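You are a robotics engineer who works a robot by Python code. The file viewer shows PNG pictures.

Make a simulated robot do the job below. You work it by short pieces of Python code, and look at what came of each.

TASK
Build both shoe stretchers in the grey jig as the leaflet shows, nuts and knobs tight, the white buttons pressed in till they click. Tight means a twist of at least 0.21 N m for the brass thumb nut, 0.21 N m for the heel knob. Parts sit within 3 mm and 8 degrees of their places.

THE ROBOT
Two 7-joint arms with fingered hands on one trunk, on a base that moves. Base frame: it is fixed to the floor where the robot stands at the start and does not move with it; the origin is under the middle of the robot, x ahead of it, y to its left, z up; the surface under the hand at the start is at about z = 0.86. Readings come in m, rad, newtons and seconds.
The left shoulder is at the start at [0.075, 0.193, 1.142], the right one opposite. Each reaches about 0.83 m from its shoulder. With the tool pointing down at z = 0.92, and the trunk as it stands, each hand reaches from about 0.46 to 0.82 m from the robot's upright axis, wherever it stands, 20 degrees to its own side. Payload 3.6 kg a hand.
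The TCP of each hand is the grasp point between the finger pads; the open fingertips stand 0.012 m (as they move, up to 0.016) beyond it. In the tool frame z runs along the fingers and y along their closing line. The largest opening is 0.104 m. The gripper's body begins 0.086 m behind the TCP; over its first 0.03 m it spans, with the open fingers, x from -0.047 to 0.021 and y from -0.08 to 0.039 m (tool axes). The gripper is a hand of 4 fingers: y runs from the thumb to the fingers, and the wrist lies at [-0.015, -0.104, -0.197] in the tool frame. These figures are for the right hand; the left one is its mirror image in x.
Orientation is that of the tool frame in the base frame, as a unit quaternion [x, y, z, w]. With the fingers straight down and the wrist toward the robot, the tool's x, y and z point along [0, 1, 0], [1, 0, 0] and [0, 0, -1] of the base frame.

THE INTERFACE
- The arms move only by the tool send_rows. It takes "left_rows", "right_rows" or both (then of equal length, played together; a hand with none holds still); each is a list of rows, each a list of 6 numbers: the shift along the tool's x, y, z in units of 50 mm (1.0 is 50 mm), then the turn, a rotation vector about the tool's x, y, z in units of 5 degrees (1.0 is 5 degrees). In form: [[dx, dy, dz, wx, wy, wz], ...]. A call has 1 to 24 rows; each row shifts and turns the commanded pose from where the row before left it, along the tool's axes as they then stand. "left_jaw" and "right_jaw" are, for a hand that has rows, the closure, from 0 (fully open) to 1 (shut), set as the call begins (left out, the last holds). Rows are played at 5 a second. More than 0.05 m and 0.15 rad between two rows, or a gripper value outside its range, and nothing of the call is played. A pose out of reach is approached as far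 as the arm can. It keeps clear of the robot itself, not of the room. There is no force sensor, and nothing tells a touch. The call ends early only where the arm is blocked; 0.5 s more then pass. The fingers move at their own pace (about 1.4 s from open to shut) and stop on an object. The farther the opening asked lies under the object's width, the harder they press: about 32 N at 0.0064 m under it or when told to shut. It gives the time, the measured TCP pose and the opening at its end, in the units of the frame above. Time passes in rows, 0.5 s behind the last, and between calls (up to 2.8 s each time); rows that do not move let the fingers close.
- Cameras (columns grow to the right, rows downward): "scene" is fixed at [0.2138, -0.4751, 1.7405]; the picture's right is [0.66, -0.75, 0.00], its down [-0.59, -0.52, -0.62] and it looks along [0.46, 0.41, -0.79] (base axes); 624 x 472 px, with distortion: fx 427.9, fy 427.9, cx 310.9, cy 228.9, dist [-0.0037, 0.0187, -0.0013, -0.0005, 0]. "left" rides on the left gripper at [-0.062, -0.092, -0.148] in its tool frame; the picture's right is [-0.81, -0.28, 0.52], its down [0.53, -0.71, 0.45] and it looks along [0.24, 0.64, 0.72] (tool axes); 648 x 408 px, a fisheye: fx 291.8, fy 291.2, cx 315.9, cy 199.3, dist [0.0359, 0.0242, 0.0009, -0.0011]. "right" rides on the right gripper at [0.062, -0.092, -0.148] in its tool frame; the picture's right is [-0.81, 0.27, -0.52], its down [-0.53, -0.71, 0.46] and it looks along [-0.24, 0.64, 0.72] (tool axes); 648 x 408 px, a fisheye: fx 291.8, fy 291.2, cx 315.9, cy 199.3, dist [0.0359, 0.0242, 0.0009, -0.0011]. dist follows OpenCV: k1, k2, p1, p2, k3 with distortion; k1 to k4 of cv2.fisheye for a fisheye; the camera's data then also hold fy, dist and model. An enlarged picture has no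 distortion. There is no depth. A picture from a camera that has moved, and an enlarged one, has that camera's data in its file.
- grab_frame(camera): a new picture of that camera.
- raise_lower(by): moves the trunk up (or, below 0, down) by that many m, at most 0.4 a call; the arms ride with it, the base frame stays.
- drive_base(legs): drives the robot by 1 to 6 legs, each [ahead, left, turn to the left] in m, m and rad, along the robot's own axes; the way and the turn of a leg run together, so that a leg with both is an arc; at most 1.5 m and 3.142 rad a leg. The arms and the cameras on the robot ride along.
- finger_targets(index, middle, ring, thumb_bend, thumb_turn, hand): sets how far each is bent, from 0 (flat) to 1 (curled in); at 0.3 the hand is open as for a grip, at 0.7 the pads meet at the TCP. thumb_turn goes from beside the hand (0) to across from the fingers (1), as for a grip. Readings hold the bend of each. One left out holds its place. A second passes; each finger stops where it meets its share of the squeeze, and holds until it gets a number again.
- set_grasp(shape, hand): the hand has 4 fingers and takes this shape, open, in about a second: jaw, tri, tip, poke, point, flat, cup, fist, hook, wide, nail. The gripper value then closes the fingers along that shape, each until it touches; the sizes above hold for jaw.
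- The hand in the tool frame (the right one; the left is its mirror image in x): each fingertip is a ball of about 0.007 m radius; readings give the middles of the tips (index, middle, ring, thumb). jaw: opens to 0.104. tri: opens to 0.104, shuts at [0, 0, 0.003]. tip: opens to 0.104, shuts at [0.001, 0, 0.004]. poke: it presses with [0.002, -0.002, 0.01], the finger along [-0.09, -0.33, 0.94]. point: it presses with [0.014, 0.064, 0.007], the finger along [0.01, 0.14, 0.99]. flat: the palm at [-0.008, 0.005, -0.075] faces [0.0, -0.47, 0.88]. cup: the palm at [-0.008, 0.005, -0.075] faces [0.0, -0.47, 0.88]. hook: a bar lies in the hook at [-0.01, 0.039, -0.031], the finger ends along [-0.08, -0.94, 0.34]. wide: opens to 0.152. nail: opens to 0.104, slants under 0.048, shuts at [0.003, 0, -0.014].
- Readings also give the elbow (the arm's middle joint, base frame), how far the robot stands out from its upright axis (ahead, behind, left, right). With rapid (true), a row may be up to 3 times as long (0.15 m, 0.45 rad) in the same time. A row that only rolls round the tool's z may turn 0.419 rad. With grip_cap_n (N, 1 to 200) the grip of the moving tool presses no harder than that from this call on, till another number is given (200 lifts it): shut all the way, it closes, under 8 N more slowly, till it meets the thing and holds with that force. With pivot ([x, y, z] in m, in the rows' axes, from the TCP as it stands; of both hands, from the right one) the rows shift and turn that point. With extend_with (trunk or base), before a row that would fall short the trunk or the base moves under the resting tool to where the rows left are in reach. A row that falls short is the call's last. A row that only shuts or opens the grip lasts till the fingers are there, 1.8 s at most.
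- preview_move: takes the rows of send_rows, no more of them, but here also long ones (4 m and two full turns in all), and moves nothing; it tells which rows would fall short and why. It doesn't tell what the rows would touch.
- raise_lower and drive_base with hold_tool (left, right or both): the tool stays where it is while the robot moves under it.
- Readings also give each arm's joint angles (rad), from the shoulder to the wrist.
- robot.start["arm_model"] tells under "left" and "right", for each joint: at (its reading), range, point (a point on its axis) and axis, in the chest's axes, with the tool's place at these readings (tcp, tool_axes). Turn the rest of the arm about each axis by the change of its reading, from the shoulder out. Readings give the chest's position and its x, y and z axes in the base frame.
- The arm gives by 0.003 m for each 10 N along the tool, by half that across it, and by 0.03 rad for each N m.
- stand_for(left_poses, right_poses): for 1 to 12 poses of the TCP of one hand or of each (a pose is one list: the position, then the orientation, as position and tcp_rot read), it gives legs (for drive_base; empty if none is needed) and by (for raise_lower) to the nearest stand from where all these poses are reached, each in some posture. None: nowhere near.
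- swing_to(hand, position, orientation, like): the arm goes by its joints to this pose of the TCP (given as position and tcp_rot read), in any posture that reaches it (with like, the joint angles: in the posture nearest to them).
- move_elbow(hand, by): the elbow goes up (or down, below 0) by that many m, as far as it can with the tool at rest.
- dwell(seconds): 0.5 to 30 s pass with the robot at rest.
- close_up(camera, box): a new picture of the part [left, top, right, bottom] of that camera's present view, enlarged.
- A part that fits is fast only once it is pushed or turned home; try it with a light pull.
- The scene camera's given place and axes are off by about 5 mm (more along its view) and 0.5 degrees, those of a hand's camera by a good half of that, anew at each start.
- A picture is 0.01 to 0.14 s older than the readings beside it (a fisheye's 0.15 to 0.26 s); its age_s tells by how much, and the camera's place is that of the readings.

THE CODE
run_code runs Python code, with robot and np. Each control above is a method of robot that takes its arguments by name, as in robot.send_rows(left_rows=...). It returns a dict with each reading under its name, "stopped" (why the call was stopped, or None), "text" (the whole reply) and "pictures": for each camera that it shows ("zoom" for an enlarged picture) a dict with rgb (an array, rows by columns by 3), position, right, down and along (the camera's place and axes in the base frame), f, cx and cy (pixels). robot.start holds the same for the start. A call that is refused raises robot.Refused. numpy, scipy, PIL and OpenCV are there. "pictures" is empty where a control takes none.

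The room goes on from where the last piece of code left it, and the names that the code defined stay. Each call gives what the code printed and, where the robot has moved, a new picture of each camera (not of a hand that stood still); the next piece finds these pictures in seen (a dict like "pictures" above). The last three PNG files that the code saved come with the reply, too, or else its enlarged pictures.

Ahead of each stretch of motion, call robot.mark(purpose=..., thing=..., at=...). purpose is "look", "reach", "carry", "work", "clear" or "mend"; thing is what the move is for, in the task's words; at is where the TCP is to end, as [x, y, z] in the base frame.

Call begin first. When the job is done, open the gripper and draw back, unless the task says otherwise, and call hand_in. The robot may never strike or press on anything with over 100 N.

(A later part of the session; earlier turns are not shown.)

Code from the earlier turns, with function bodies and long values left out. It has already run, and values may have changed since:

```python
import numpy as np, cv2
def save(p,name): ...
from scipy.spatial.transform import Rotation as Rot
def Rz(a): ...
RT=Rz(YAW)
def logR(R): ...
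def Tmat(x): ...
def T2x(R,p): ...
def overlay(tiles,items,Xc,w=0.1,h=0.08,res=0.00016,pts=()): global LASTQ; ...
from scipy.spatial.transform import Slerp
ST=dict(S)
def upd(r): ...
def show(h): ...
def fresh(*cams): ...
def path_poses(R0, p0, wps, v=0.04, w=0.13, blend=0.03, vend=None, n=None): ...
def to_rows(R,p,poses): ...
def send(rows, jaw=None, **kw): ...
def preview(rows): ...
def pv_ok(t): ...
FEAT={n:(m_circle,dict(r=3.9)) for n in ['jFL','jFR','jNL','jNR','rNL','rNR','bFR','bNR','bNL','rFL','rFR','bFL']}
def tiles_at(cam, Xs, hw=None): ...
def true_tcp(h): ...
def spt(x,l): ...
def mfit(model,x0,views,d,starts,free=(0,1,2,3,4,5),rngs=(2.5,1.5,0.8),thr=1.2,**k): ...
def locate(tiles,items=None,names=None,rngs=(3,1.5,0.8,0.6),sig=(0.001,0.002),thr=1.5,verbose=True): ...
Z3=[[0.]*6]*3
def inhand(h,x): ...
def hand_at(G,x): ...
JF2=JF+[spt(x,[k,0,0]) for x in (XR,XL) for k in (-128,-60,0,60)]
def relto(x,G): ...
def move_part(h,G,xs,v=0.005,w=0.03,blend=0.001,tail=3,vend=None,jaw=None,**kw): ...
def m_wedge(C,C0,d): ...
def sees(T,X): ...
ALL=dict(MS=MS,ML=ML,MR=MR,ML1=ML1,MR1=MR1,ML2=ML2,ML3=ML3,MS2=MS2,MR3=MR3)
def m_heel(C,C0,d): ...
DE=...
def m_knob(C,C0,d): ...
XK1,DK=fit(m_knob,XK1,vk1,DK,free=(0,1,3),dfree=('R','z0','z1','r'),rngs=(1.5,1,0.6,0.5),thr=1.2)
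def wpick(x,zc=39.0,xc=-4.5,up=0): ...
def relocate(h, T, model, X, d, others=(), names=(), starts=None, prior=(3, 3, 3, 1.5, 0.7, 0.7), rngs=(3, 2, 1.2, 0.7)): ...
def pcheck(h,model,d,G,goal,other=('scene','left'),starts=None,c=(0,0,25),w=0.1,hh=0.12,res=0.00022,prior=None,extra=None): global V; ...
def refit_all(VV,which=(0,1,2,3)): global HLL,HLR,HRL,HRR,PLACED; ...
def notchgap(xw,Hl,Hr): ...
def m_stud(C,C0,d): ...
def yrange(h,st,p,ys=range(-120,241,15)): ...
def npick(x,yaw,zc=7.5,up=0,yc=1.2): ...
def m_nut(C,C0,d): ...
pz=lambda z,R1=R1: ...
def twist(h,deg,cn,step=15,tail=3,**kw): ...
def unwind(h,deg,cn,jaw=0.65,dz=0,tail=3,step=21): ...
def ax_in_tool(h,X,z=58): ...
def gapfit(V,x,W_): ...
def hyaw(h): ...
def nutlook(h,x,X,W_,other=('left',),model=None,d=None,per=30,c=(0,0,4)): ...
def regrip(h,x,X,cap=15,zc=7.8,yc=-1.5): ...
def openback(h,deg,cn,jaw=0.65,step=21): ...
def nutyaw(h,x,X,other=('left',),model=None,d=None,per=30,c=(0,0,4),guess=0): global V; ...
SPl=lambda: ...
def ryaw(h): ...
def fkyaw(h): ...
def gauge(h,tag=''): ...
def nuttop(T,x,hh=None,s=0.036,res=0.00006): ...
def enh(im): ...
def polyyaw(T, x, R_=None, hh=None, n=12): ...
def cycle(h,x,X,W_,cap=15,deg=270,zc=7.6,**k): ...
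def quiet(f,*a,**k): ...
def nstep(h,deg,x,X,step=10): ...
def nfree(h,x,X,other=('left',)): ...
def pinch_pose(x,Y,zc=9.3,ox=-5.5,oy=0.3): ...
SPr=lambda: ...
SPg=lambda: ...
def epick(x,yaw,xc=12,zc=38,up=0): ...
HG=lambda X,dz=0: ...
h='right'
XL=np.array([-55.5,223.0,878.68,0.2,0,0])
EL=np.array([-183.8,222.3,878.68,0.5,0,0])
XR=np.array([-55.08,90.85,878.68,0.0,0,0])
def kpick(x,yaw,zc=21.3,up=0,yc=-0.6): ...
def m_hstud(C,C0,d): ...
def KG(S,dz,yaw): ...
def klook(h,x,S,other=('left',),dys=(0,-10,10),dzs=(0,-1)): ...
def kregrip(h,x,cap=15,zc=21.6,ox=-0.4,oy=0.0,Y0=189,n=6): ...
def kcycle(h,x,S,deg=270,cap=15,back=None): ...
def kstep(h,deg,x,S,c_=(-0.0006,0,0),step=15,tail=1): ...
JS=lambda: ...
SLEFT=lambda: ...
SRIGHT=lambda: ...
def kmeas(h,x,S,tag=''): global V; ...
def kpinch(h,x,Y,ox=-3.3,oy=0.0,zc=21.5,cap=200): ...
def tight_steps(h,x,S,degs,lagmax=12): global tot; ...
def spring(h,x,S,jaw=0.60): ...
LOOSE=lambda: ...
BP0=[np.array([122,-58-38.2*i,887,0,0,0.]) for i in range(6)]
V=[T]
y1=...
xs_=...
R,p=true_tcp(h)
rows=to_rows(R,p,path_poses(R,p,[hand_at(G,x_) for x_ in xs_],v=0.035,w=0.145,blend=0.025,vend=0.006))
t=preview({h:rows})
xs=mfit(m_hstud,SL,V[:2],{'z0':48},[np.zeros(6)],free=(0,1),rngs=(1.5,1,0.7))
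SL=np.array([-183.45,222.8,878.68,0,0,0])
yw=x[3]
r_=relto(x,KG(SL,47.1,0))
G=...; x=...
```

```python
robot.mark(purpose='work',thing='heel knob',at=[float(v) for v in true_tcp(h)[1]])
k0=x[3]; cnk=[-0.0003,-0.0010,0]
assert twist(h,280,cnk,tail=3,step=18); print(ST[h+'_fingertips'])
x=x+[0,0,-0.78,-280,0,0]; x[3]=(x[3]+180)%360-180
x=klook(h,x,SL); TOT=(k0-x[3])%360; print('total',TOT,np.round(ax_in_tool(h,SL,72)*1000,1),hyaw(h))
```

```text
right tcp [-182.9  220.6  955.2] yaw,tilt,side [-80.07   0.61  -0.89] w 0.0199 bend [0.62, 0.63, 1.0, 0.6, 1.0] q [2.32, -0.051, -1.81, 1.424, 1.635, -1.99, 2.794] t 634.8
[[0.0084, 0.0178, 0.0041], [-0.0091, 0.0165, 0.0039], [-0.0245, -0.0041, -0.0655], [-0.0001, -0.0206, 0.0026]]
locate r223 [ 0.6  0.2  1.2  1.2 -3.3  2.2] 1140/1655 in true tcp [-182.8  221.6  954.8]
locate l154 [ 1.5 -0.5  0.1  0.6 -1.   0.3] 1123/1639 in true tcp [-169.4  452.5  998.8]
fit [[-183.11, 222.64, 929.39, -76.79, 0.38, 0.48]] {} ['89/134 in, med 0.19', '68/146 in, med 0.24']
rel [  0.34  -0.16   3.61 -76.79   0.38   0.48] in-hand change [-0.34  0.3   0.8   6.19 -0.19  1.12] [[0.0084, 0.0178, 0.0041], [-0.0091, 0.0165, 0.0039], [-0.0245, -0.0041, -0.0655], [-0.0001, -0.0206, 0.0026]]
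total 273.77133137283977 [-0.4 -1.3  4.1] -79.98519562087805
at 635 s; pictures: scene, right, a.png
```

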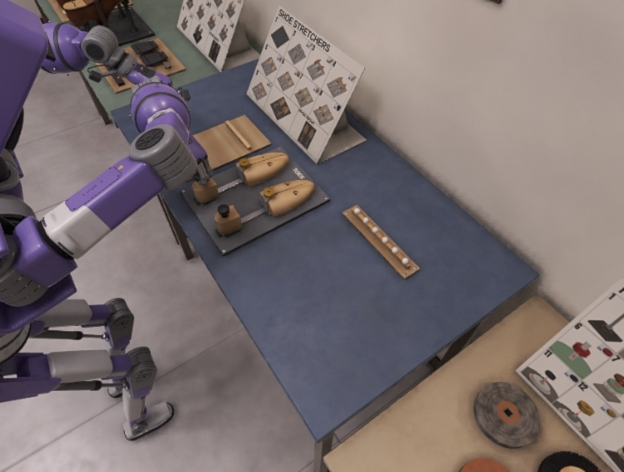

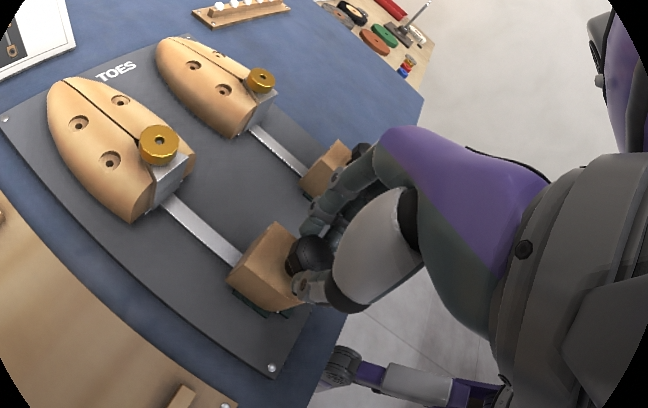

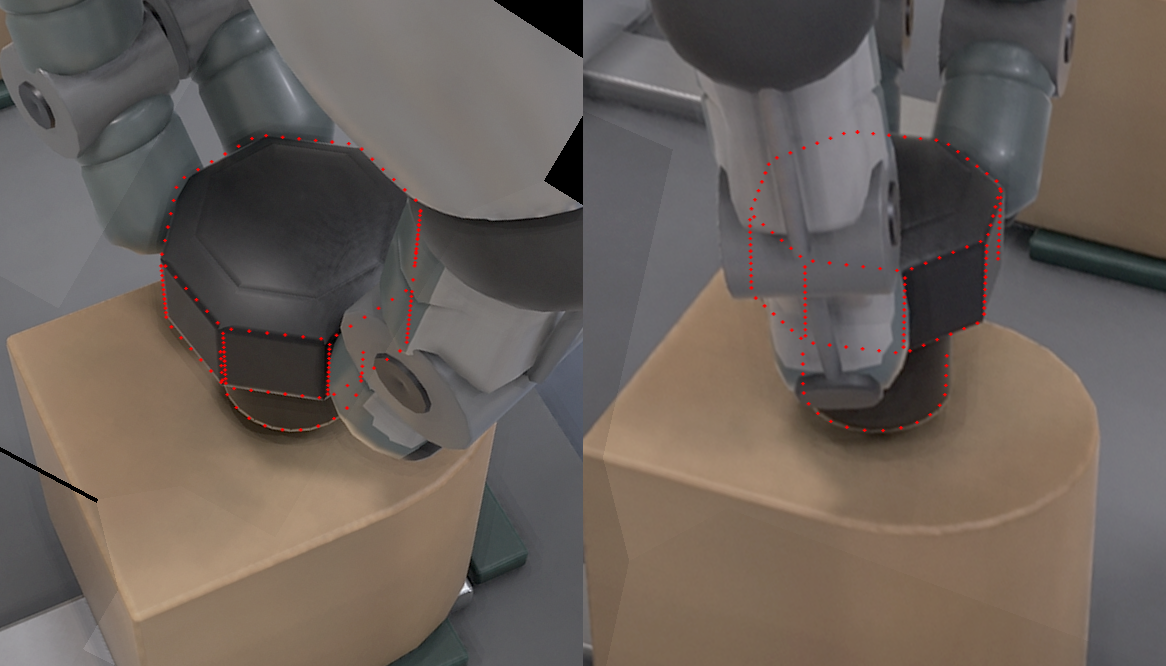

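```python
PK=lambda X: [spt(X,[68.2,-21,28]),spt(X,[68.2,21,28]),spt(X,[21,26,34])]
ALL['KL1']=tiles_at(h,PK(XL)+PK(XR)+[spt(b,[0,0,0]) for b in BP0])
assert openback(h,273,cnk,jaw=0.64)
x=klook(h,x,SL)
def kregrip(h,x,cap=15,zc=21.6,ox=-0.4,oy=-0.6,Y0=185,n=6):
    R,p=true_tcp(h); Y=Y0+((x[3]-Y0+22.5)%45-22.5)
    p1,R1=pinch_pose(x,Y,zc=zc,ox=ox,oy=oy)
    rows=to_rows(R,p,[(p+(p1-p)*f,Slerp([0,1],Rot.from_matrix([R,R1]))(f).as_matrix()) for f in ((1,) if np.linalg.norm(logR(R.T@R1))<0.1 else (0.33,0.67,1))])
    print('corr',np.round(np.sum(rows,0)*[50,50,50,5,5,5],1))
    send({h:rows+[[0.]*6]*(n-1)},{h:1.0},grip_cap_n=cap); fresh(h); show(h); print(ST[h+'_fingertips'])
for i in range(2):
    xp_=x[3]; x=kcycle(h,x,SL,deg=272); TOT+=(xp_-x[3])%360; print('total',round(TOT))
    r_=relto(x,KG(SL,47.1,0))
    if np.hypot(r_[0],r_[1])>1.5: break
```

```text
right tcp [-183.3  220.   955.6] yaw,tilt,side [-167.22    0.89    0.26] w 0.0374 bend [0.55, 0.55, 0.95, 0.55, 1.0] q [2.164, -0.042, -1.695, 0.895, 2.162, -2.009, -2.337] t 639.8
locate r224 [-0.6 -0.   0.6  5.1  2.3 -3.7] 741/1164 in true tcp [-184.6  221.5  954.9]
locate l155 [ 1.5 -0.8  0.6  0.4 -1.2  0.4] 986/1519 in true tcp [-168.9  452.1  998.4]
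fit [[-183.47, 222.96, 929.68, -80.73, 0.51, 0.21]] {} ['104/146 in, med 0.22', '123/152 in, med 0.19']
rel [ -0.02   0.16   3.9  -80.73   0.51   0.21] in-hand change [-0.65  0.98  0.39 -4.18 -0.03  0.03] [[0.0085, 0.0267, 0.0038], [-0.0076, 0.0257, 0.0042], [-0.0242, -0.0068, -0.056], [0.0005, -0.0273, 0.0033]]
corr [-0.8 -0.8 -0.   1.2 -0.2  3.7]
right tcp [-184.   222.3  955.7] yaw,tilt,side [-170.79   -0.18    0.48] w 0.0216 bend [0.62, 0.63, 1.0, 0.6, 1.0] q [2.164, -0.017, -1.682, 0.93, 2.169, -1.969, -2.265] t 641.4
[[0.0089, 0.0174, 0.005], [-0.0091, 0.0169, 0.0044], [-0.0252, -0.0071, -0.0627], [0.0004, -0.0202, 0.0023]]
right tcp [-184.3  221.8  955.7] yaw,tilt,side [-83.05   0.32   0.37] w 0.0202 bend [0.62, 0.63, 1.0, 0.6, 1.0] q [2.304, -0.049, -1.789, 1.417, 1.634, -2.009, 2.857] t 645.4
[[0.0089, 0.0174, 0.005], [-0.0106, 0.0163, 0.0036], [-0.0243, -0.0038, -0.0654], [0.0004, -0.0202, 0.0023]]
right tcp [-184.3  222.   955.7] yaw,tilt,side [-171.19   -0.18    0.32] w 0.0375 bend [0.55, 0.55, 0.95, 0.55, 1.0] q [2.162, -0.014, -1.682, 0.935, 2.171, -1.963, -2.262] t 650.4
locate r227 [ 1.2 -0.2  0.1  2.2 -1.5 -0.8] 708/1206 in true tcp [-184.7  222.7  954.5]
locate l156 [ 1.4 -1.1  0.6 -0.8 -0.8 -0.4] 965/1521 in true tcp [-169.   451.9  998.5]
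fit [[-183.67, 222.94, 928.9, 7.84, 0.97, 0.01]] {} ['111/146 in, med 0.15', '96/152 in, med 0.20']
rel [-0.22  0.14  3.12  7.84  0.97  0.01] in-hand change [ 0.63 -0.42 -0.63  0.44  0.92  0.07] [[0.0091, 0.0262, 0.0038], [-0.0094, 0.0264, 0.0045], [-0.0253, -0.0074, -0.0559], [0.0002, -0.0269, 0.003]]
lag 0.6 [ 0.1 -1.2  3.8]
total 545
corr [ 0.3 -0.4  0.4 -0.1 -0.2  1.1]
right tcp [-183.7  222.8  953.4] yaw,tilt,side [-172.25   -0.17    0.15] w 0.0235 bend [0.63, 0.62, 1.0, 0.6, 1.0] q [2.161, -0.009, -1.679, 0.935, 2.173, -1.958, -2.248] t 652.1
[[0.0093, 0.0173, 0.0041], [-0.0081, 0.0183, 0.0041], [-0.0248, -0.0074, -0.0621], [-0.0001, -0.0198, 0.0027]]
right tcp [-181.6  222.7  953.7] yaw,tilt,side [-84.2    0.21   0.25] w 0.0212 bend [0.62, 0.62, 1.0, 0.62, 1.0] q [2.299, -0.054, -1.789, 1.4, 1.637, -2.009, 2.864] t 656.2
[[0.009, 0.017, 0.004], [-0.009, 0.0176, 0.0037], [-0.0244, -0.0041, -0.0661], [-0.0001, -0.0198, 0.0027]]
right tcp [-183.   223.8  954.9] yaw,tilt,side [-172.25   -0.16   -0.01] w 0.039 bend [0.56, 0.56, 0.95, 0.55, 1.0] q [2.164, -0.007, -1.663, 0.935, 2.168, -1.967, -2.243] t 661.1
locate r230 [ 0.3 -0.6  0.7  4.   1.2 -3.3] 690/1202 in true tcp [-183.6  222.8  954.6]
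locate l157 [ 1.9 -1.1  0.9  0.4 -1.7 -0.9] 967/1527 in true tcp [-168.9  451.6  998.4]
fit [[-183.62, 222.87, 928.09, 98.56, 0.2, 0.92]] {} ['107/146 in, med 0.12', '96/152 in, med 0.21']
rel [-0.17  0.07  2.31 98.56  0.2   0.92] in-hand change [-0.12 -1.76 -0.33  2.49  0.31  0.75] [[0.0091, 0.0262, 0.004], [-0.0084, 0.0266, 0.0035], [-0.0249, -0.0078, -0.0556], [-0.0002, -0.0273, 0.0029]]
lag 2.7 [ 0.  -0.1  3.9]
total 814
at 661 s; pictures: scene, right, a.png
```

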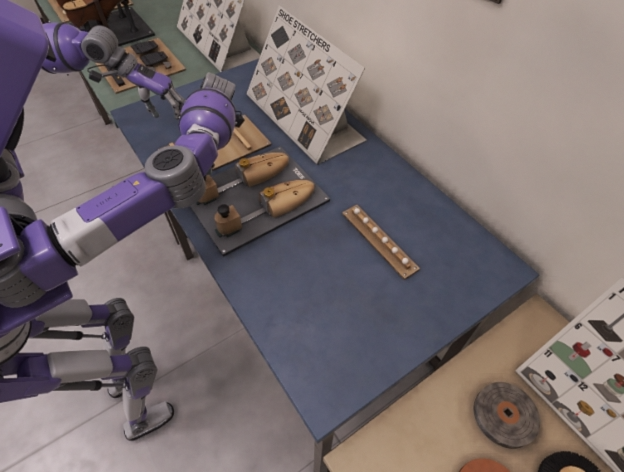

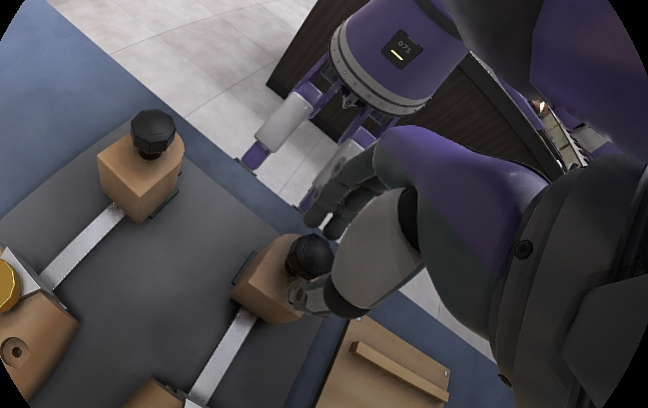

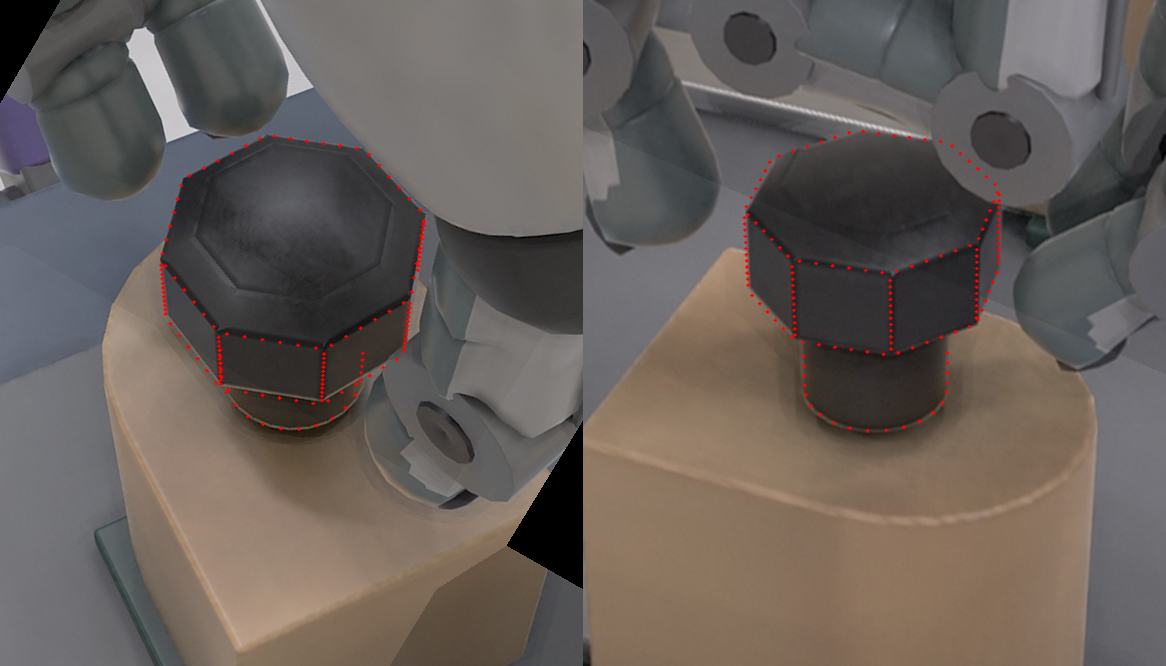

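```python
TOT+=4
for i in range(2):
    xp_=x[3]; x=kcycle(h,x,SL,deg=272); TOT+=(xp_-x[3])%360; print('total',round(TOT))
    r_=relto(x,KG(SL,47.1,0))
    if np.hypot(r_[0],r_[1])>1.5: break
```

```text
corr [ 0.3  0.6  1.3 -0.1  0.1 -0.6]
right tcp [-182.8  221.3  952.4] yaw,tilt,side [-171.76   -0.17    0.15] w 0.0244 bend [0.63, 0.62, 0.99, 0.6, 1.0] q [2.161, -0.005, -1.665, 0.942, 2.162, -1.965, -2.246] t 662.8
[[0.0088, 0.0173, 0.0049], [-0.0091, 0.0178, 0.0039], [-0.0247, -0.0071, -0.0609], [-0.0001, -0.0205, 0.0029]]
right tcp [-183.4  222.1  953. ] yaw,tilt,side [-83.86   0.34   0.02] w 0.0223 bend [0.63, 0.63, 1.0, 0.6, 1.0] q [2.32, -0.058, -1.808, 1.403, 1.658, -1.997, 2.855] t 667.4
[[0.0088, 0.0173, 0.0049], [-0.0092, 0.0164, 0.0038], [-0.025, -0.0046, -0.0654], [0.0005, -0.0196, 0.0033]]
right tcp [-183.   221.8  952.6] yaw,tilt,side [-171.92    0.14    0.33] w 0.038 bend [0.55, 0.56, 0.95, 0.56, 1.0] q [2.173, -0.009, -1.681, 0.937, 2.182, -1.967, -2.248] t 673.0
locate r233 [ 2.2 -0.4 -0.3  2.4 -0.2 -2.9] 676/1186 in true tcp [-184.8  223.2  953.5]
locate l158 [ 1.3 -1.3  0.1 -0.7 -1.2  0. ] 999/1513 in true tcp [-169.1  452.1  998.9]
fit [[-183.58, 222.84, 927.37, -173.62, -0.92, 0.1]] {} ['106/146 in, med 0.17', '96/152 in, med 0.16']
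rel [  -0.13    0.04    1.59 -173.62   -0.92    0.1 ] in-hand change [-1.15  1.41 -1.64 -0.38 -0.85  0.16] [[0.0094, 0.0263, 0.0043], [-0.008, 0.0247, 0.0033], [-0.0249, -0.0068, -0.0556], [0.0, -0.027, 0.0024]]
lag -0.2 [ 0.5 -1.3  2.8]
total 1091
corr [ 0.9 -0.6  0.9  0.2 -0.3  1.9]
right tcp [-182.3  219.8  951.6] yaw,tilt,side [-173.47   -0.09    0.08] w 0.0221 bend [0.62, 0.61, 0.99, 0.61, 1.0] q [2.171, 0.005, -1.676, 0.949, 2.185, -1.95, -2.229] t 674.7
[[0.009, 0.0172, 0.0039], [-0.009, 0.0189, 0.0045], [-0.0245, -0.007, -0.0617], [-0.0002, -0.0204, 0.0034]]
right tcp [-181.9  221.8  950.7] yaw,tilt,side [-85.93  -0.49   0.3 ] w 0.0216 bend [0.63, 0.61, 1.0, 0.61, 1.0] q [2.302, -0.052, -1.796, 1.391, 1.656, -2.002, 2.883] t 678.7
[[0.0089, 0.0159, 0.0036], [-0.009, 0.0189, 0.0045], [-0.025, -0.0039, -0.066], [-0.0005, -0.0194, 0.0026]]
right tcp [-183.   219.4  952. ] yaw,tilt,side [-173.95    0.01   -0.16] w 0.0373 bend [0.55, 0.55, 0.95, 0.56, 1.0] q [2.149, 0.005, -1.646, 0.941, 2.161, -1.96, -2.217] t 683.5
locate r236 [ 2.1  0.1 -1.3  4.4  1.   1.4] 642/1069 in true tcp [-182.4  222.1  953.3]
locate l159 [-2.2  0.2  0.8  2.2  4.   2.8] 868/1494 in true tcp [-166.8  453.9  999.5]
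fit [[-184.0, 222.97, 927.04, -84.47, 0.58, -0.14]] {} ['111/146 in, med 0.15', '121/152 in, med 0.16']
rel [ -0.55   0.17   1.26 -84.47   0.58  -0.14] in-hand change [ 0.98  0.11 -1.89  1.11  0.66  0.12] [[0.0087, 0.0262, 0.0043], [-0.0084, 0.0265, 0.0041], [-0.0246, -0.0071, -0.0568], [0.0001, -0.027, 0.0031]]
lag 1.2 [-0.8  1.   2.6]
total 1362
at 684 s; pictures: scene, a.png
```

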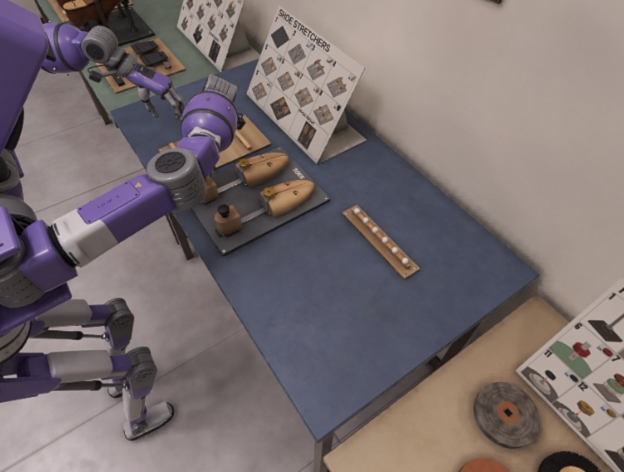

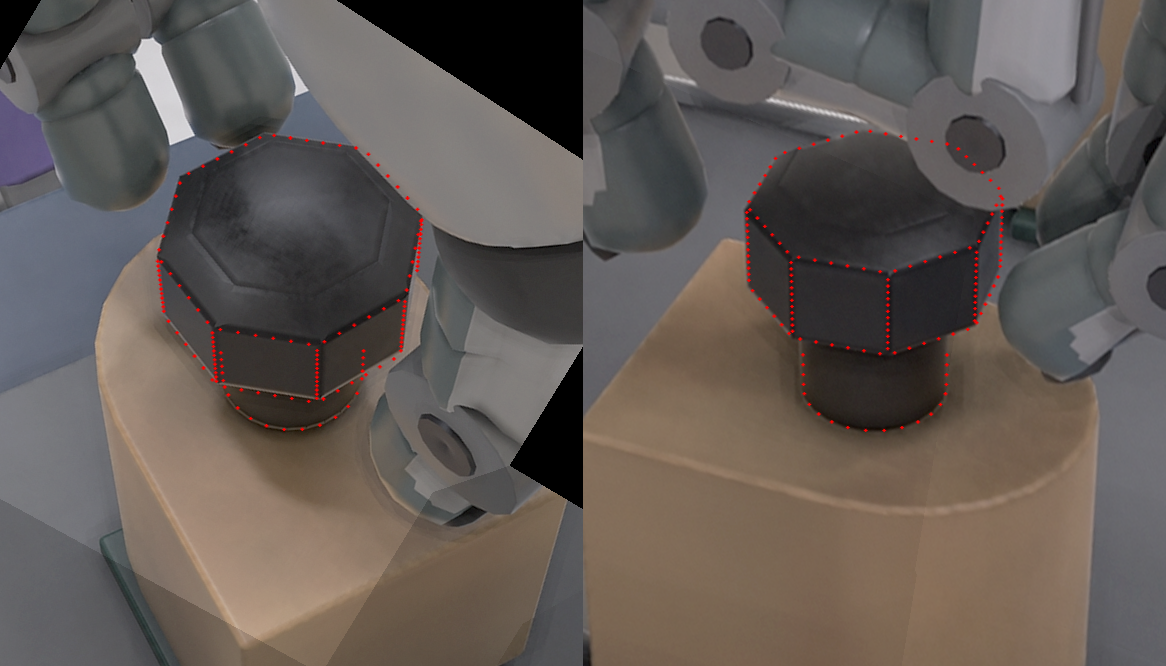

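```python
x[2]=926.65; x[:2]=[-183.6,222.85]
kregrip(h,x)
for deg in (115,20,15,12,12):
    xp_=x[3]; x,lag=kstep(h,deg,x,SL,c_=(-0.0005,-0.0008,0),tail=3,step=15); TOT+=(xp_-x[3]+20)%360-20; print('   total',round(TOT))
    if lag>8: break
```

```text
corr [-0.5  1.7  1.5  0.3  0.1  0.6]
right tcp [-184.7  220.9  950.1] yaw,tilt,side [-174.2    -0.4    -0.11] w 0.0232 bend [0.62, 0.62, 0.99, 0.6, 1.0] q [2.147, 0.016, -1.644, 0.967, 2.157, -1.946, -2.199] t 685.2
[[0.0091, 0.0164, 0.0045], [-0.009, 0.0171, 0.0037], [-0.0248, -0.0075, -0.061], [-0.0005, -0.0204, 0.0035]]
 hand 71.13 (rd 70.90 fk 70.91) knob 167.0 lag 5.9 rel [-1.3 -0.3 -0.1  0.6  1.3] tool [-0.7 -1.5  2. ] [[9.2, 16.9, 2.3], [-9.0, 17.1, 3.7], [-3.0, -19.8, 3.2]]
   total 1470
 hand 51.27 (rd 51.17 fk 51.16) knob 149.8 lag 8.5 rel [-1.7  0.4  0.6 -0.6 -0.3] tool [ 0.2 -1.4  2.1] [[9.2, 16.9, 2.3], [-8.3, 16.8, 4.1], [-3.0, -19.8, 3.2]]
   total 1487
at 689 s; pictures: scene, right, a.png
```

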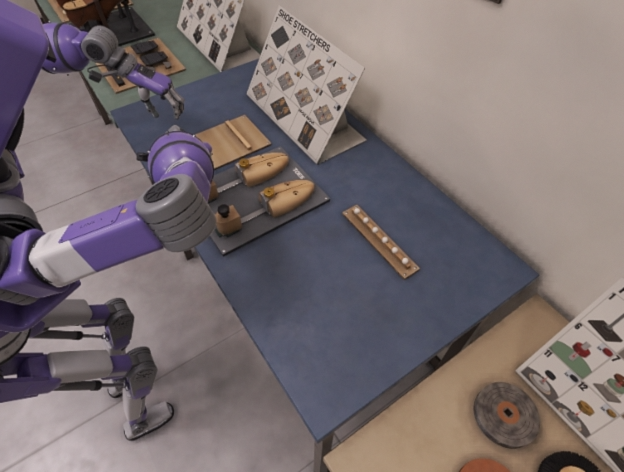

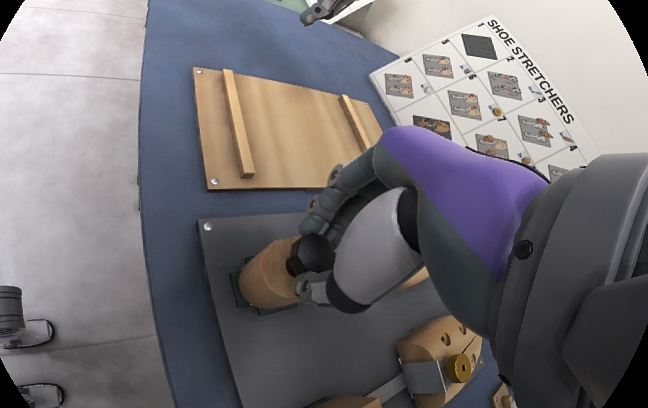

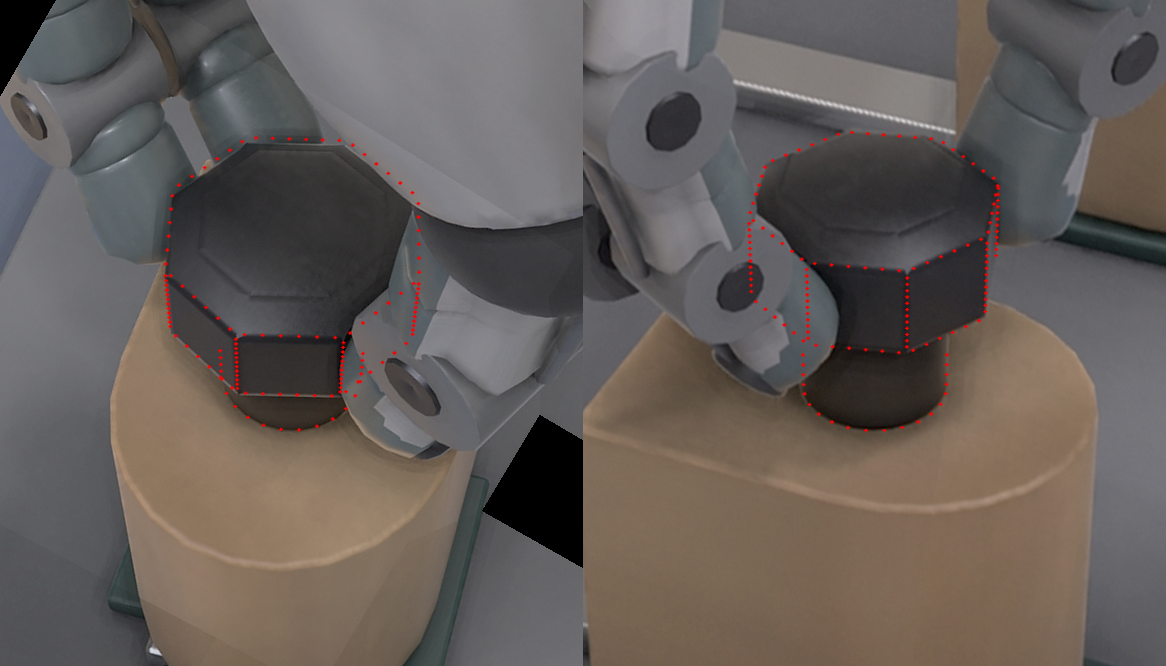

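```python
assert quiet(openback,h,x[3]+4-hyaw(h),[-0.0003,-0.001,0],jaw=0.62,step=21)
x,lag=kmeas(h,x,SL,'back')
free0=np.array([hyaw(h),ryaw(h),fkyaw(h)]); Y=x[3]+4.5; base0=free0+(Y-hyaw(h)); tot=0
kpinch(h,x,Y,ox=-2.9,oy=-0.3)
x,lag=kmeas(h,x,SL,'gripped'); kstart=x[3]
x,lag=tight_steps(h,x,SL,(25,15,15),lagmax=11); print('advance',kstart-x[3])
```

```text
back hand 153.05 (rd 153.07 fk 153.14) knob 151.8 lag -1.3 rel [-1.2 -0.   0.1 -0.8 -0.2] tool [-0.3 -2.1  2.2] [[7.8, 27.1, 4.4], [-8.2, 26.7, 4.0], [0.0, -27.7, 2.7]]
corr [ 2.6 -2.  -2.2  0.   0.3 -3.2]
gripped hand 156.47 (rd 156.25 fk 156.18) knob 148.3 lag -8.1 rel [-1.3  0.2  0.6 -0.3 -0.2] tool [-4.   0.1  4.8] [[8.9, 15.1, 2.8], [-8.9, 19.3, 3.5], [0.1, -18.8, 3.3]]
 hand 131.74 (rd 131.58 fk 131.49) knob 134.9 lag 3.2 rel [-1.2  3.2  1.4 -1.  -1.7] tool [-6.2  1.   5.3] [[8.0, 14.0, 3.9], [-9.2, 21.3, 4.2], [-5.7, -16.7, 1.9]]
   wrist lag [0.47 0.3  0.13]
advance 13.403708122541616
at 696 s; pictures: scene, right, a.png
```

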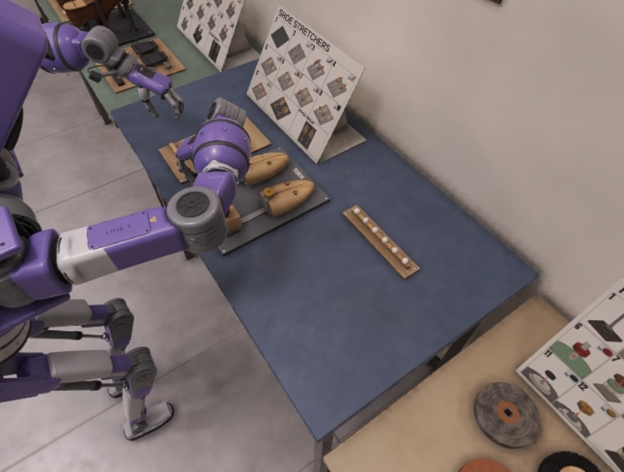

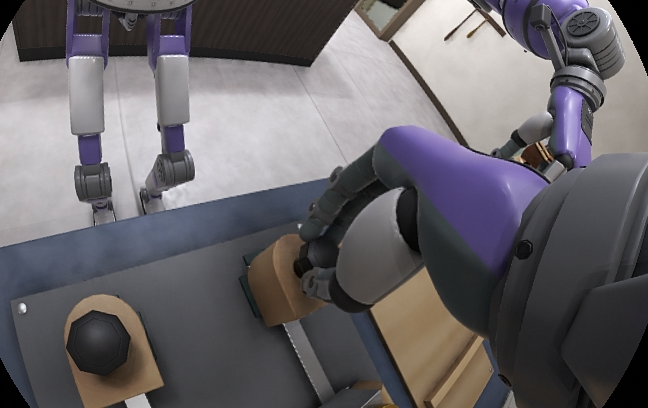

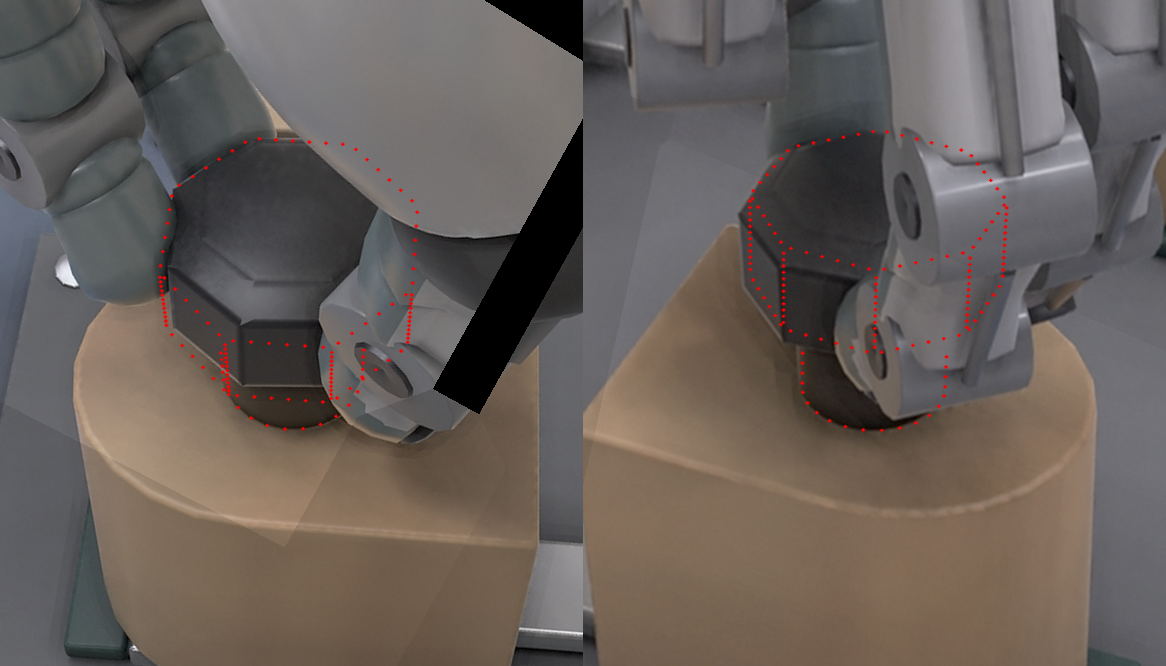

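```python
xe=mfit(m_heel,EL+[-1.2,0,0,0,0,0],V,DE,[np.r_[0,0,dz,0,0,r] for r,dz in ((0,0),(-2,0.5),(-4,1),(-6,1.5))],rngs=(2.5,1.5,0.8)); print(relto(xe,EL))
Re,pe=Tmat(xe); xk=mfit(m_knob,T2x(Re@Rz(np.radians(137)),spt(xe,[0,0,47.4])),V,DK,[np.r_[0,0,0,dw,0,0] for dw in (-6,0,6,12)],rngs=(2,1.2,0.7),prior=[2,2,1,8,1,1]); print(xk,(xk[3]-hyaw(h)+15)%45-15)
save(np.hstack([overlay(v,[(m_knob,xk,DK),(m_heel,xe,DE)],spt(x,[0,0,-10]),0.1,0.12,0.00016) for v in V]),'a.png')
```

```text
fit [[-185.06, 222.64, 879.78, 0.08, 0.12, -2.91]] {} ['98/133 in, med 0.07', '94/138 in, med 0.11']
[-1.26  0.35  1.1  -0.42  0.12 -2.91]
fit [[-184.52, 225.52, 927.34, 137.78, 1.66, 2.43]] {} ['75/134 in, med 0.15', '93/152 in, med 0.15']
[-184.5212  225.5208  927.3398  137.7842    1.6643    2.4336] 6.047050072139683
at 696 s; pictures: a.png
```

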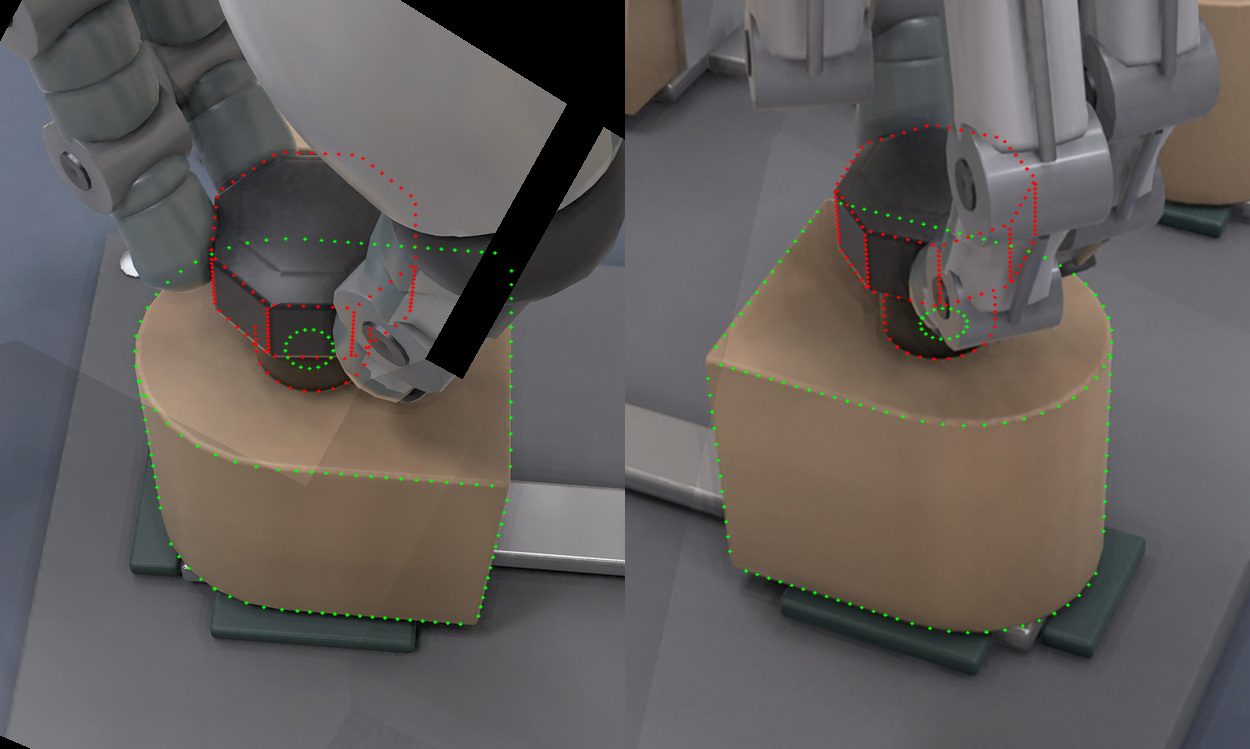

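```python
def twist_c(h,x,S,deg,gain=0.9):
    # twist about the knob's actual centre and bring that centre back over the upright stud
    R,p=true_tcp(h); c=spt(x,[0,0,21.5]); tgt=spt(S,[0,0,47.4+21.5]); d=(tgt-c)*gain; d[2]=np.clip(d[2],-0.001,0); piv=R.T@(c-p); n=int(np.ceil(deg/7.5)); rows=[]; Rk=R
    for i in range(n):
        rows.append([float(v) for v in np.r_[Rk.T@d/n/0.05,0,0,deg/n/5]]); Rk=Rk@Rz(np.radians(deg/n))
    print('shift',np.round(RT.T@d*1000,1),'pivot',np.round(piv*1000,1))
    r=upd(robot.send_rows(**{h+'_rows':rows+Z3},pivot=[float(piv[0]),float(piv[1]),0.0])); assert not r['stopped']
def kmeas2(h,x,S,E,tag=''):
    y,lag=quiet(kmeas,h,x,S)
    xe=quiet(mfit,m_heel,E,V,DE,[np.r_[0,0,abs(r)/4,0,0,r] for r in (0,-2,-4,2,4)],rngs=(2.5,1.5,0.8)); Re,pe=Tmat(xe)
    y=quiet(mfit,m_knob,T2x(Re@Rz(np.radians(x[3])),spt(xe,[0,0,47.4])),V,DK,[np.r_[0,0,0,dw,0,0] for dw in (-6,0,6,12,18)],rngs=(2,1.2,0.7),prior=[2,2,1,8,1,1])
    R,p=true_tcp(h); lag=(y[3]-hyaw(h)+15)%45-15
    print(tag,'hand %.2f (rd %.2f fk %.2f) knob %.1f lag %.1f'%(hyaw(h),ryaw(h),fkyaw(h),y[3],lag),'heel',np.round(relto(xe,E),1),'tool',np.round(R.T@(spt(y,[0,0,21.5])-p)*1000,1),np.round(np.array(ST[h+'_fingertips'])[[0,1,3]]*1000,1).tolist())
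    save(np.hstack([overlay(v,[(m_knob,y,DK),(m_heel,xe,DE)],spt(y,[0,0,-10]),0.1,0.12,0.00016) for v in V]),'a.png'); return y,lag,xe
SL=np.array([-184.7,222.7,878.68,0,0,0]); EL=np.array([-185.0,222.4,878.68,0.2,0,0]); x=xk
twist_c(h,x,SL,20); tot+=20
x,lag,xe=kmeas2(h,x+[0,-2.5,0,-20,0,0],SL,EL); print('wrist lag',np.round((np.array([hyaw(h),ryaw(h),fkyaw(h)])-base0+tot+180)%360-180,2))
```

```text
shift [-0.3 -3.5 -1. ] pivot [-6.8  1.2  3.2]
 hand 112.20 (rd 111.97 fk 111.92) knob 121.8 lag 9.6 heel [ 0.6 -0.   0.  -0.2 -0.  -0.5] tool [-6.8  1.6  3.6] [[8.0, 14.0, 3.9], [-9.2, 21.3, 4.2], [-5.7, -16.7, 1.9]]
wrist lag [0.93 0.68 0.56]
at 697 s; pictures: scene, right, a.png
```

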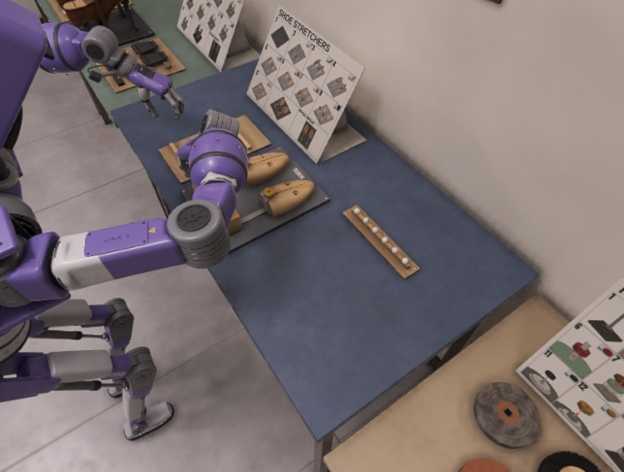

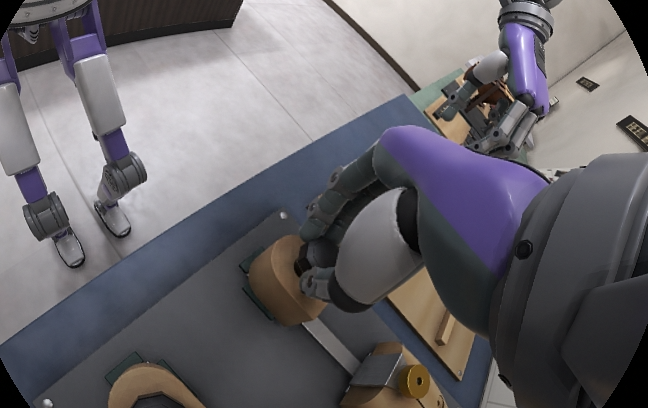

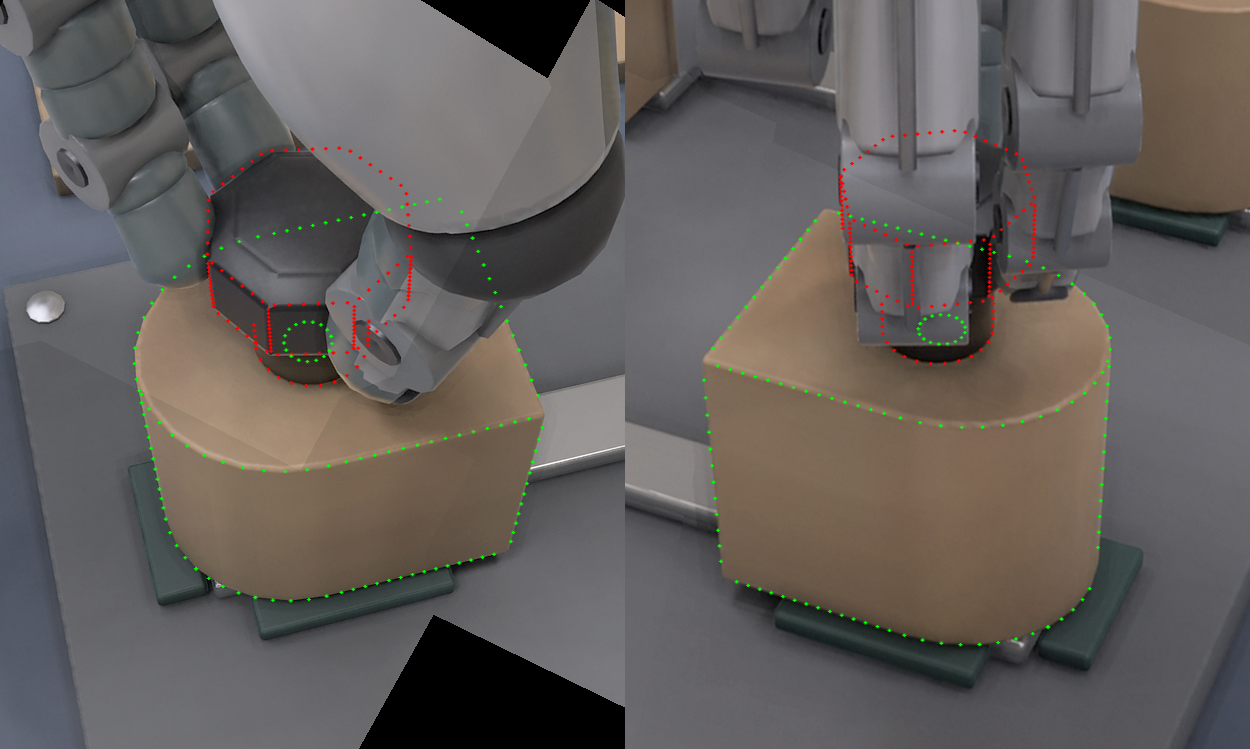

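```python
twist_c(h,x,SL,12); tot+=12
x,lag,xe=kmeas2(h,x+[0,0,0,-12,0,0],SL,EL); print('wrist lag',np.round((np.array([hyaw(h),ryaw(h),fkyaw(h)])-base0+tot+180)%360-180,2))
```

```text
shift [-0.6 -0.8 -0. ] pivot [-6.8  1.6  3.6]
 hand 100.41 (rd 100.27 fk 100.34) knob 107.6 lag 7.1 heel [ 0.6 -0.1 -0.1 -0.3  0.   0.1] tool [-7.5  1.2  3.8] [[8.1, 13.1, 3.1], [-9.8, 21.9, 4.2], [-4.7, -16.8, 1.9]]
wrist lag [1.14 0.99 0.98]
at 698 s; pictures: scene, right, a.png
```

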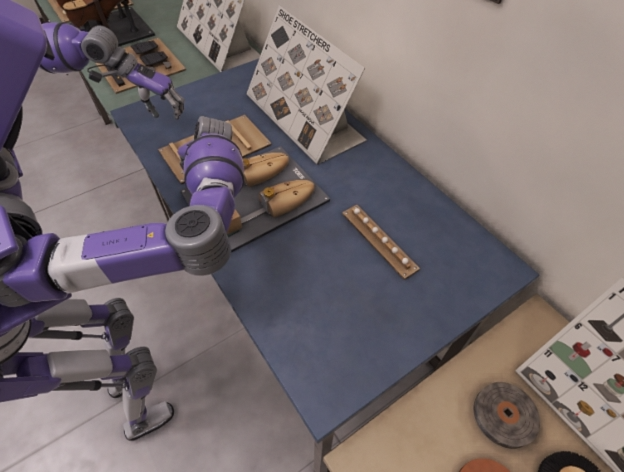

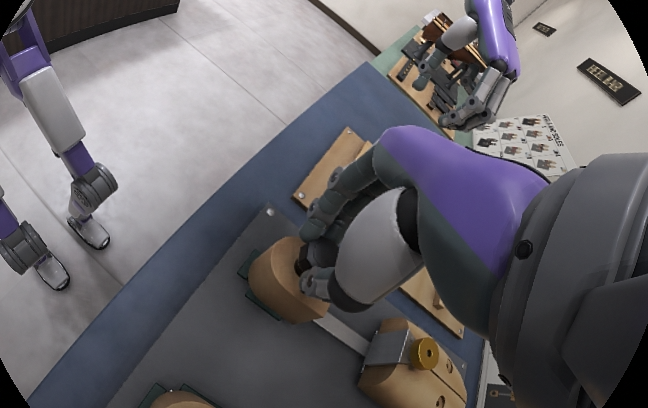

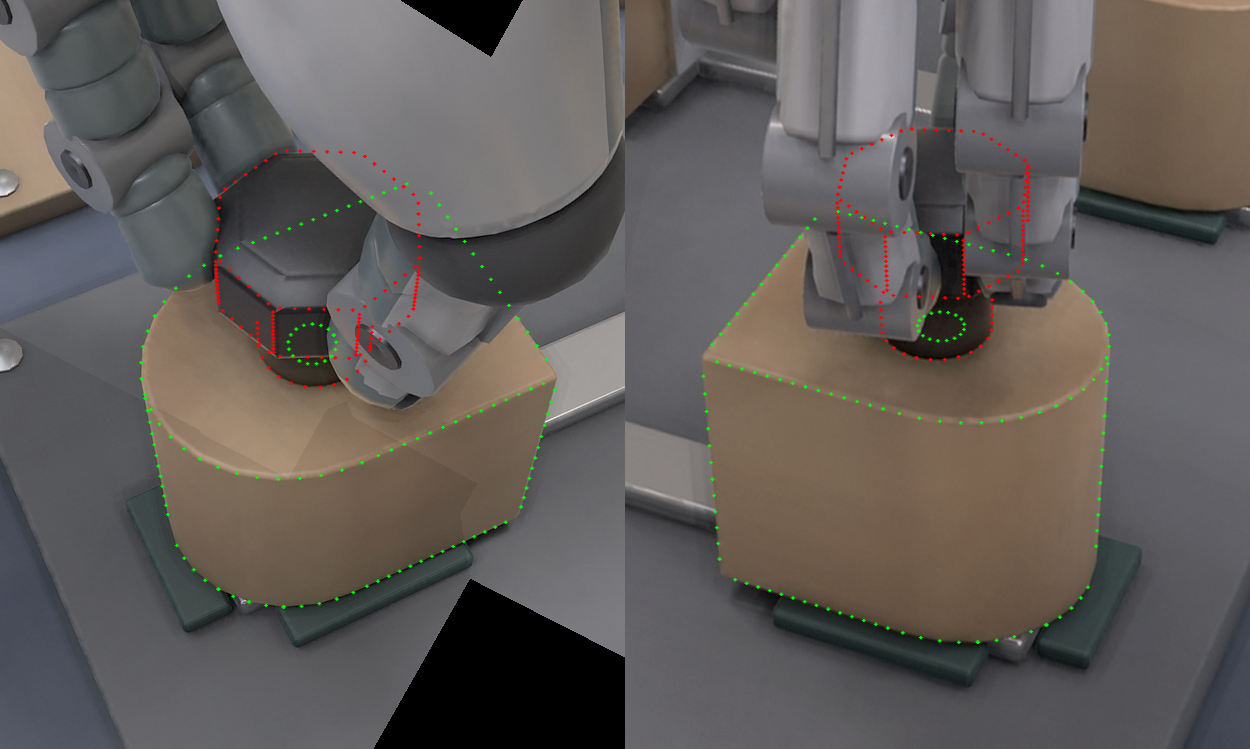

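```python
x=spring(h,x,SL)
```

```text
released hand 99.77 (rd 99.58 fk 99.67) knob 111.5 lag 11.8 rel [ 1.4 -0.2  0.5 -0.8  4. ] tool [-7.4  0.9  5.5] [[8.7, 28.4, 3.3], [-9.3, 28.7, 3.0], [2.4, -26.7, 2.4]]
spring [0.64 0.69 0.67] Nm [0.37 0.4  0.39]
[-0.005  0.     0.004 -0.004  0.005 -0.005 -0.017]
rot in tool [-0.19 -0.   -0.64] shift [ 0.23 -0.36  0.95]
readings    [-0.11  0.12 -0.69] shift [ 0.48 -0.34  0.8 ]
at 701 s; pictures: scene, right, a.png
```

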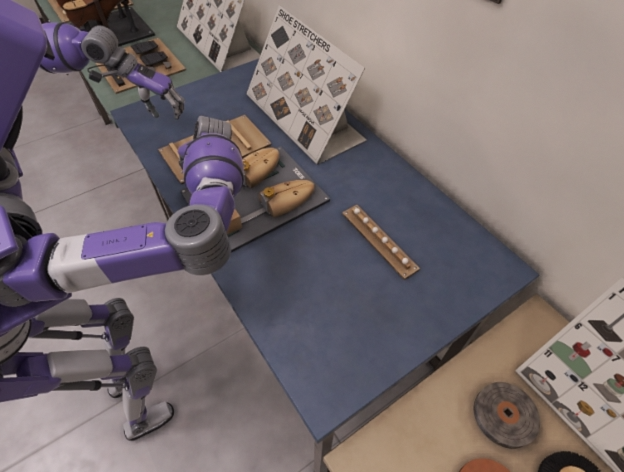

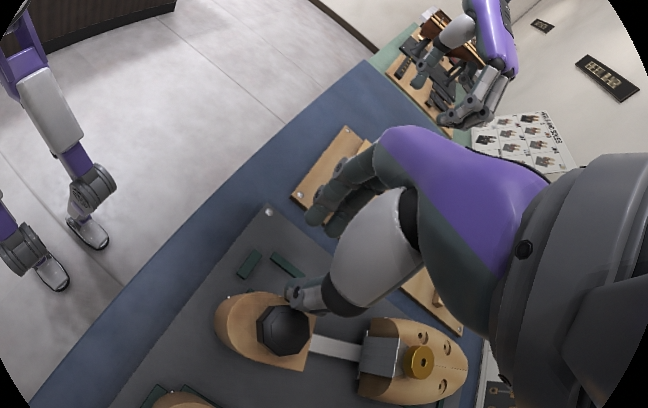

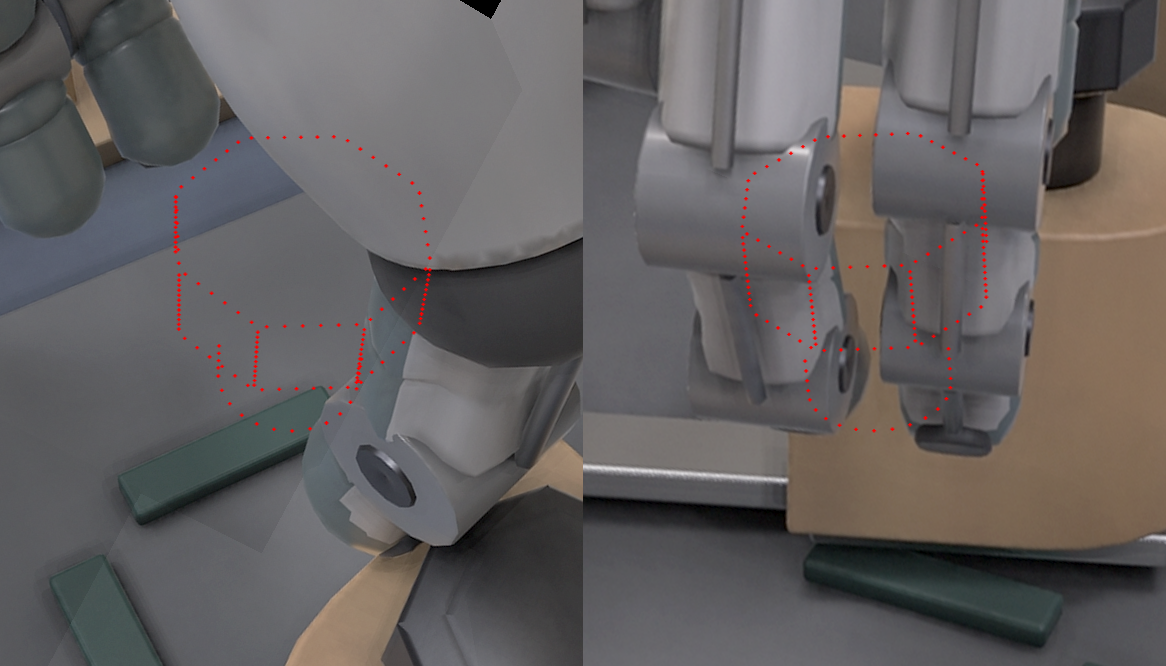

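```python
fresh()
pts=[spt(XL,[dx,dy,dz]) for dx in (-160,-130,-90,-40,0,50,100) for dy in (-60,-25,15) for dz in (0,50)]
VV=[]
for cam in ('right','left','scene'):
    T=tiles_at(cam,pts+([] if cam=='scene' else list(JF2)+[spt(HG(XR),[0,0,40]),spt(XR,[30,0,30])]))
    if cam!='scene': locate(T,SRIGHT(),[n for n in FEAT if n[0] in 'jr'],rngs=(4,2.5,1.5,0.8,0.6))
    VV.append(T)
C_=spt(XL,[-40,-20,20])
save(overlay(VV[0],[],C_,0.4,0.28,0.0003),'a.png')
save(overlay(VV[1],[],C_,0.36,0.2,0.00026),'b.png')
save(overlay(VV[2],[],C_,0.36,0.28,0.0003),'c.png')
```

```text
locate r245 [-0.4 -1.7  0.2  1.2 -0.8 -2.5] 106/126 in true tcp [-190.5  220.3  952.2]
locate l167 [ 2.  -0.8  0.1 -0.  -2.8 -0.8] 494/878 in true tcp [-169.5  452.3  998.5]
at 701 s; pictures: a.png, b.png, c.png
```

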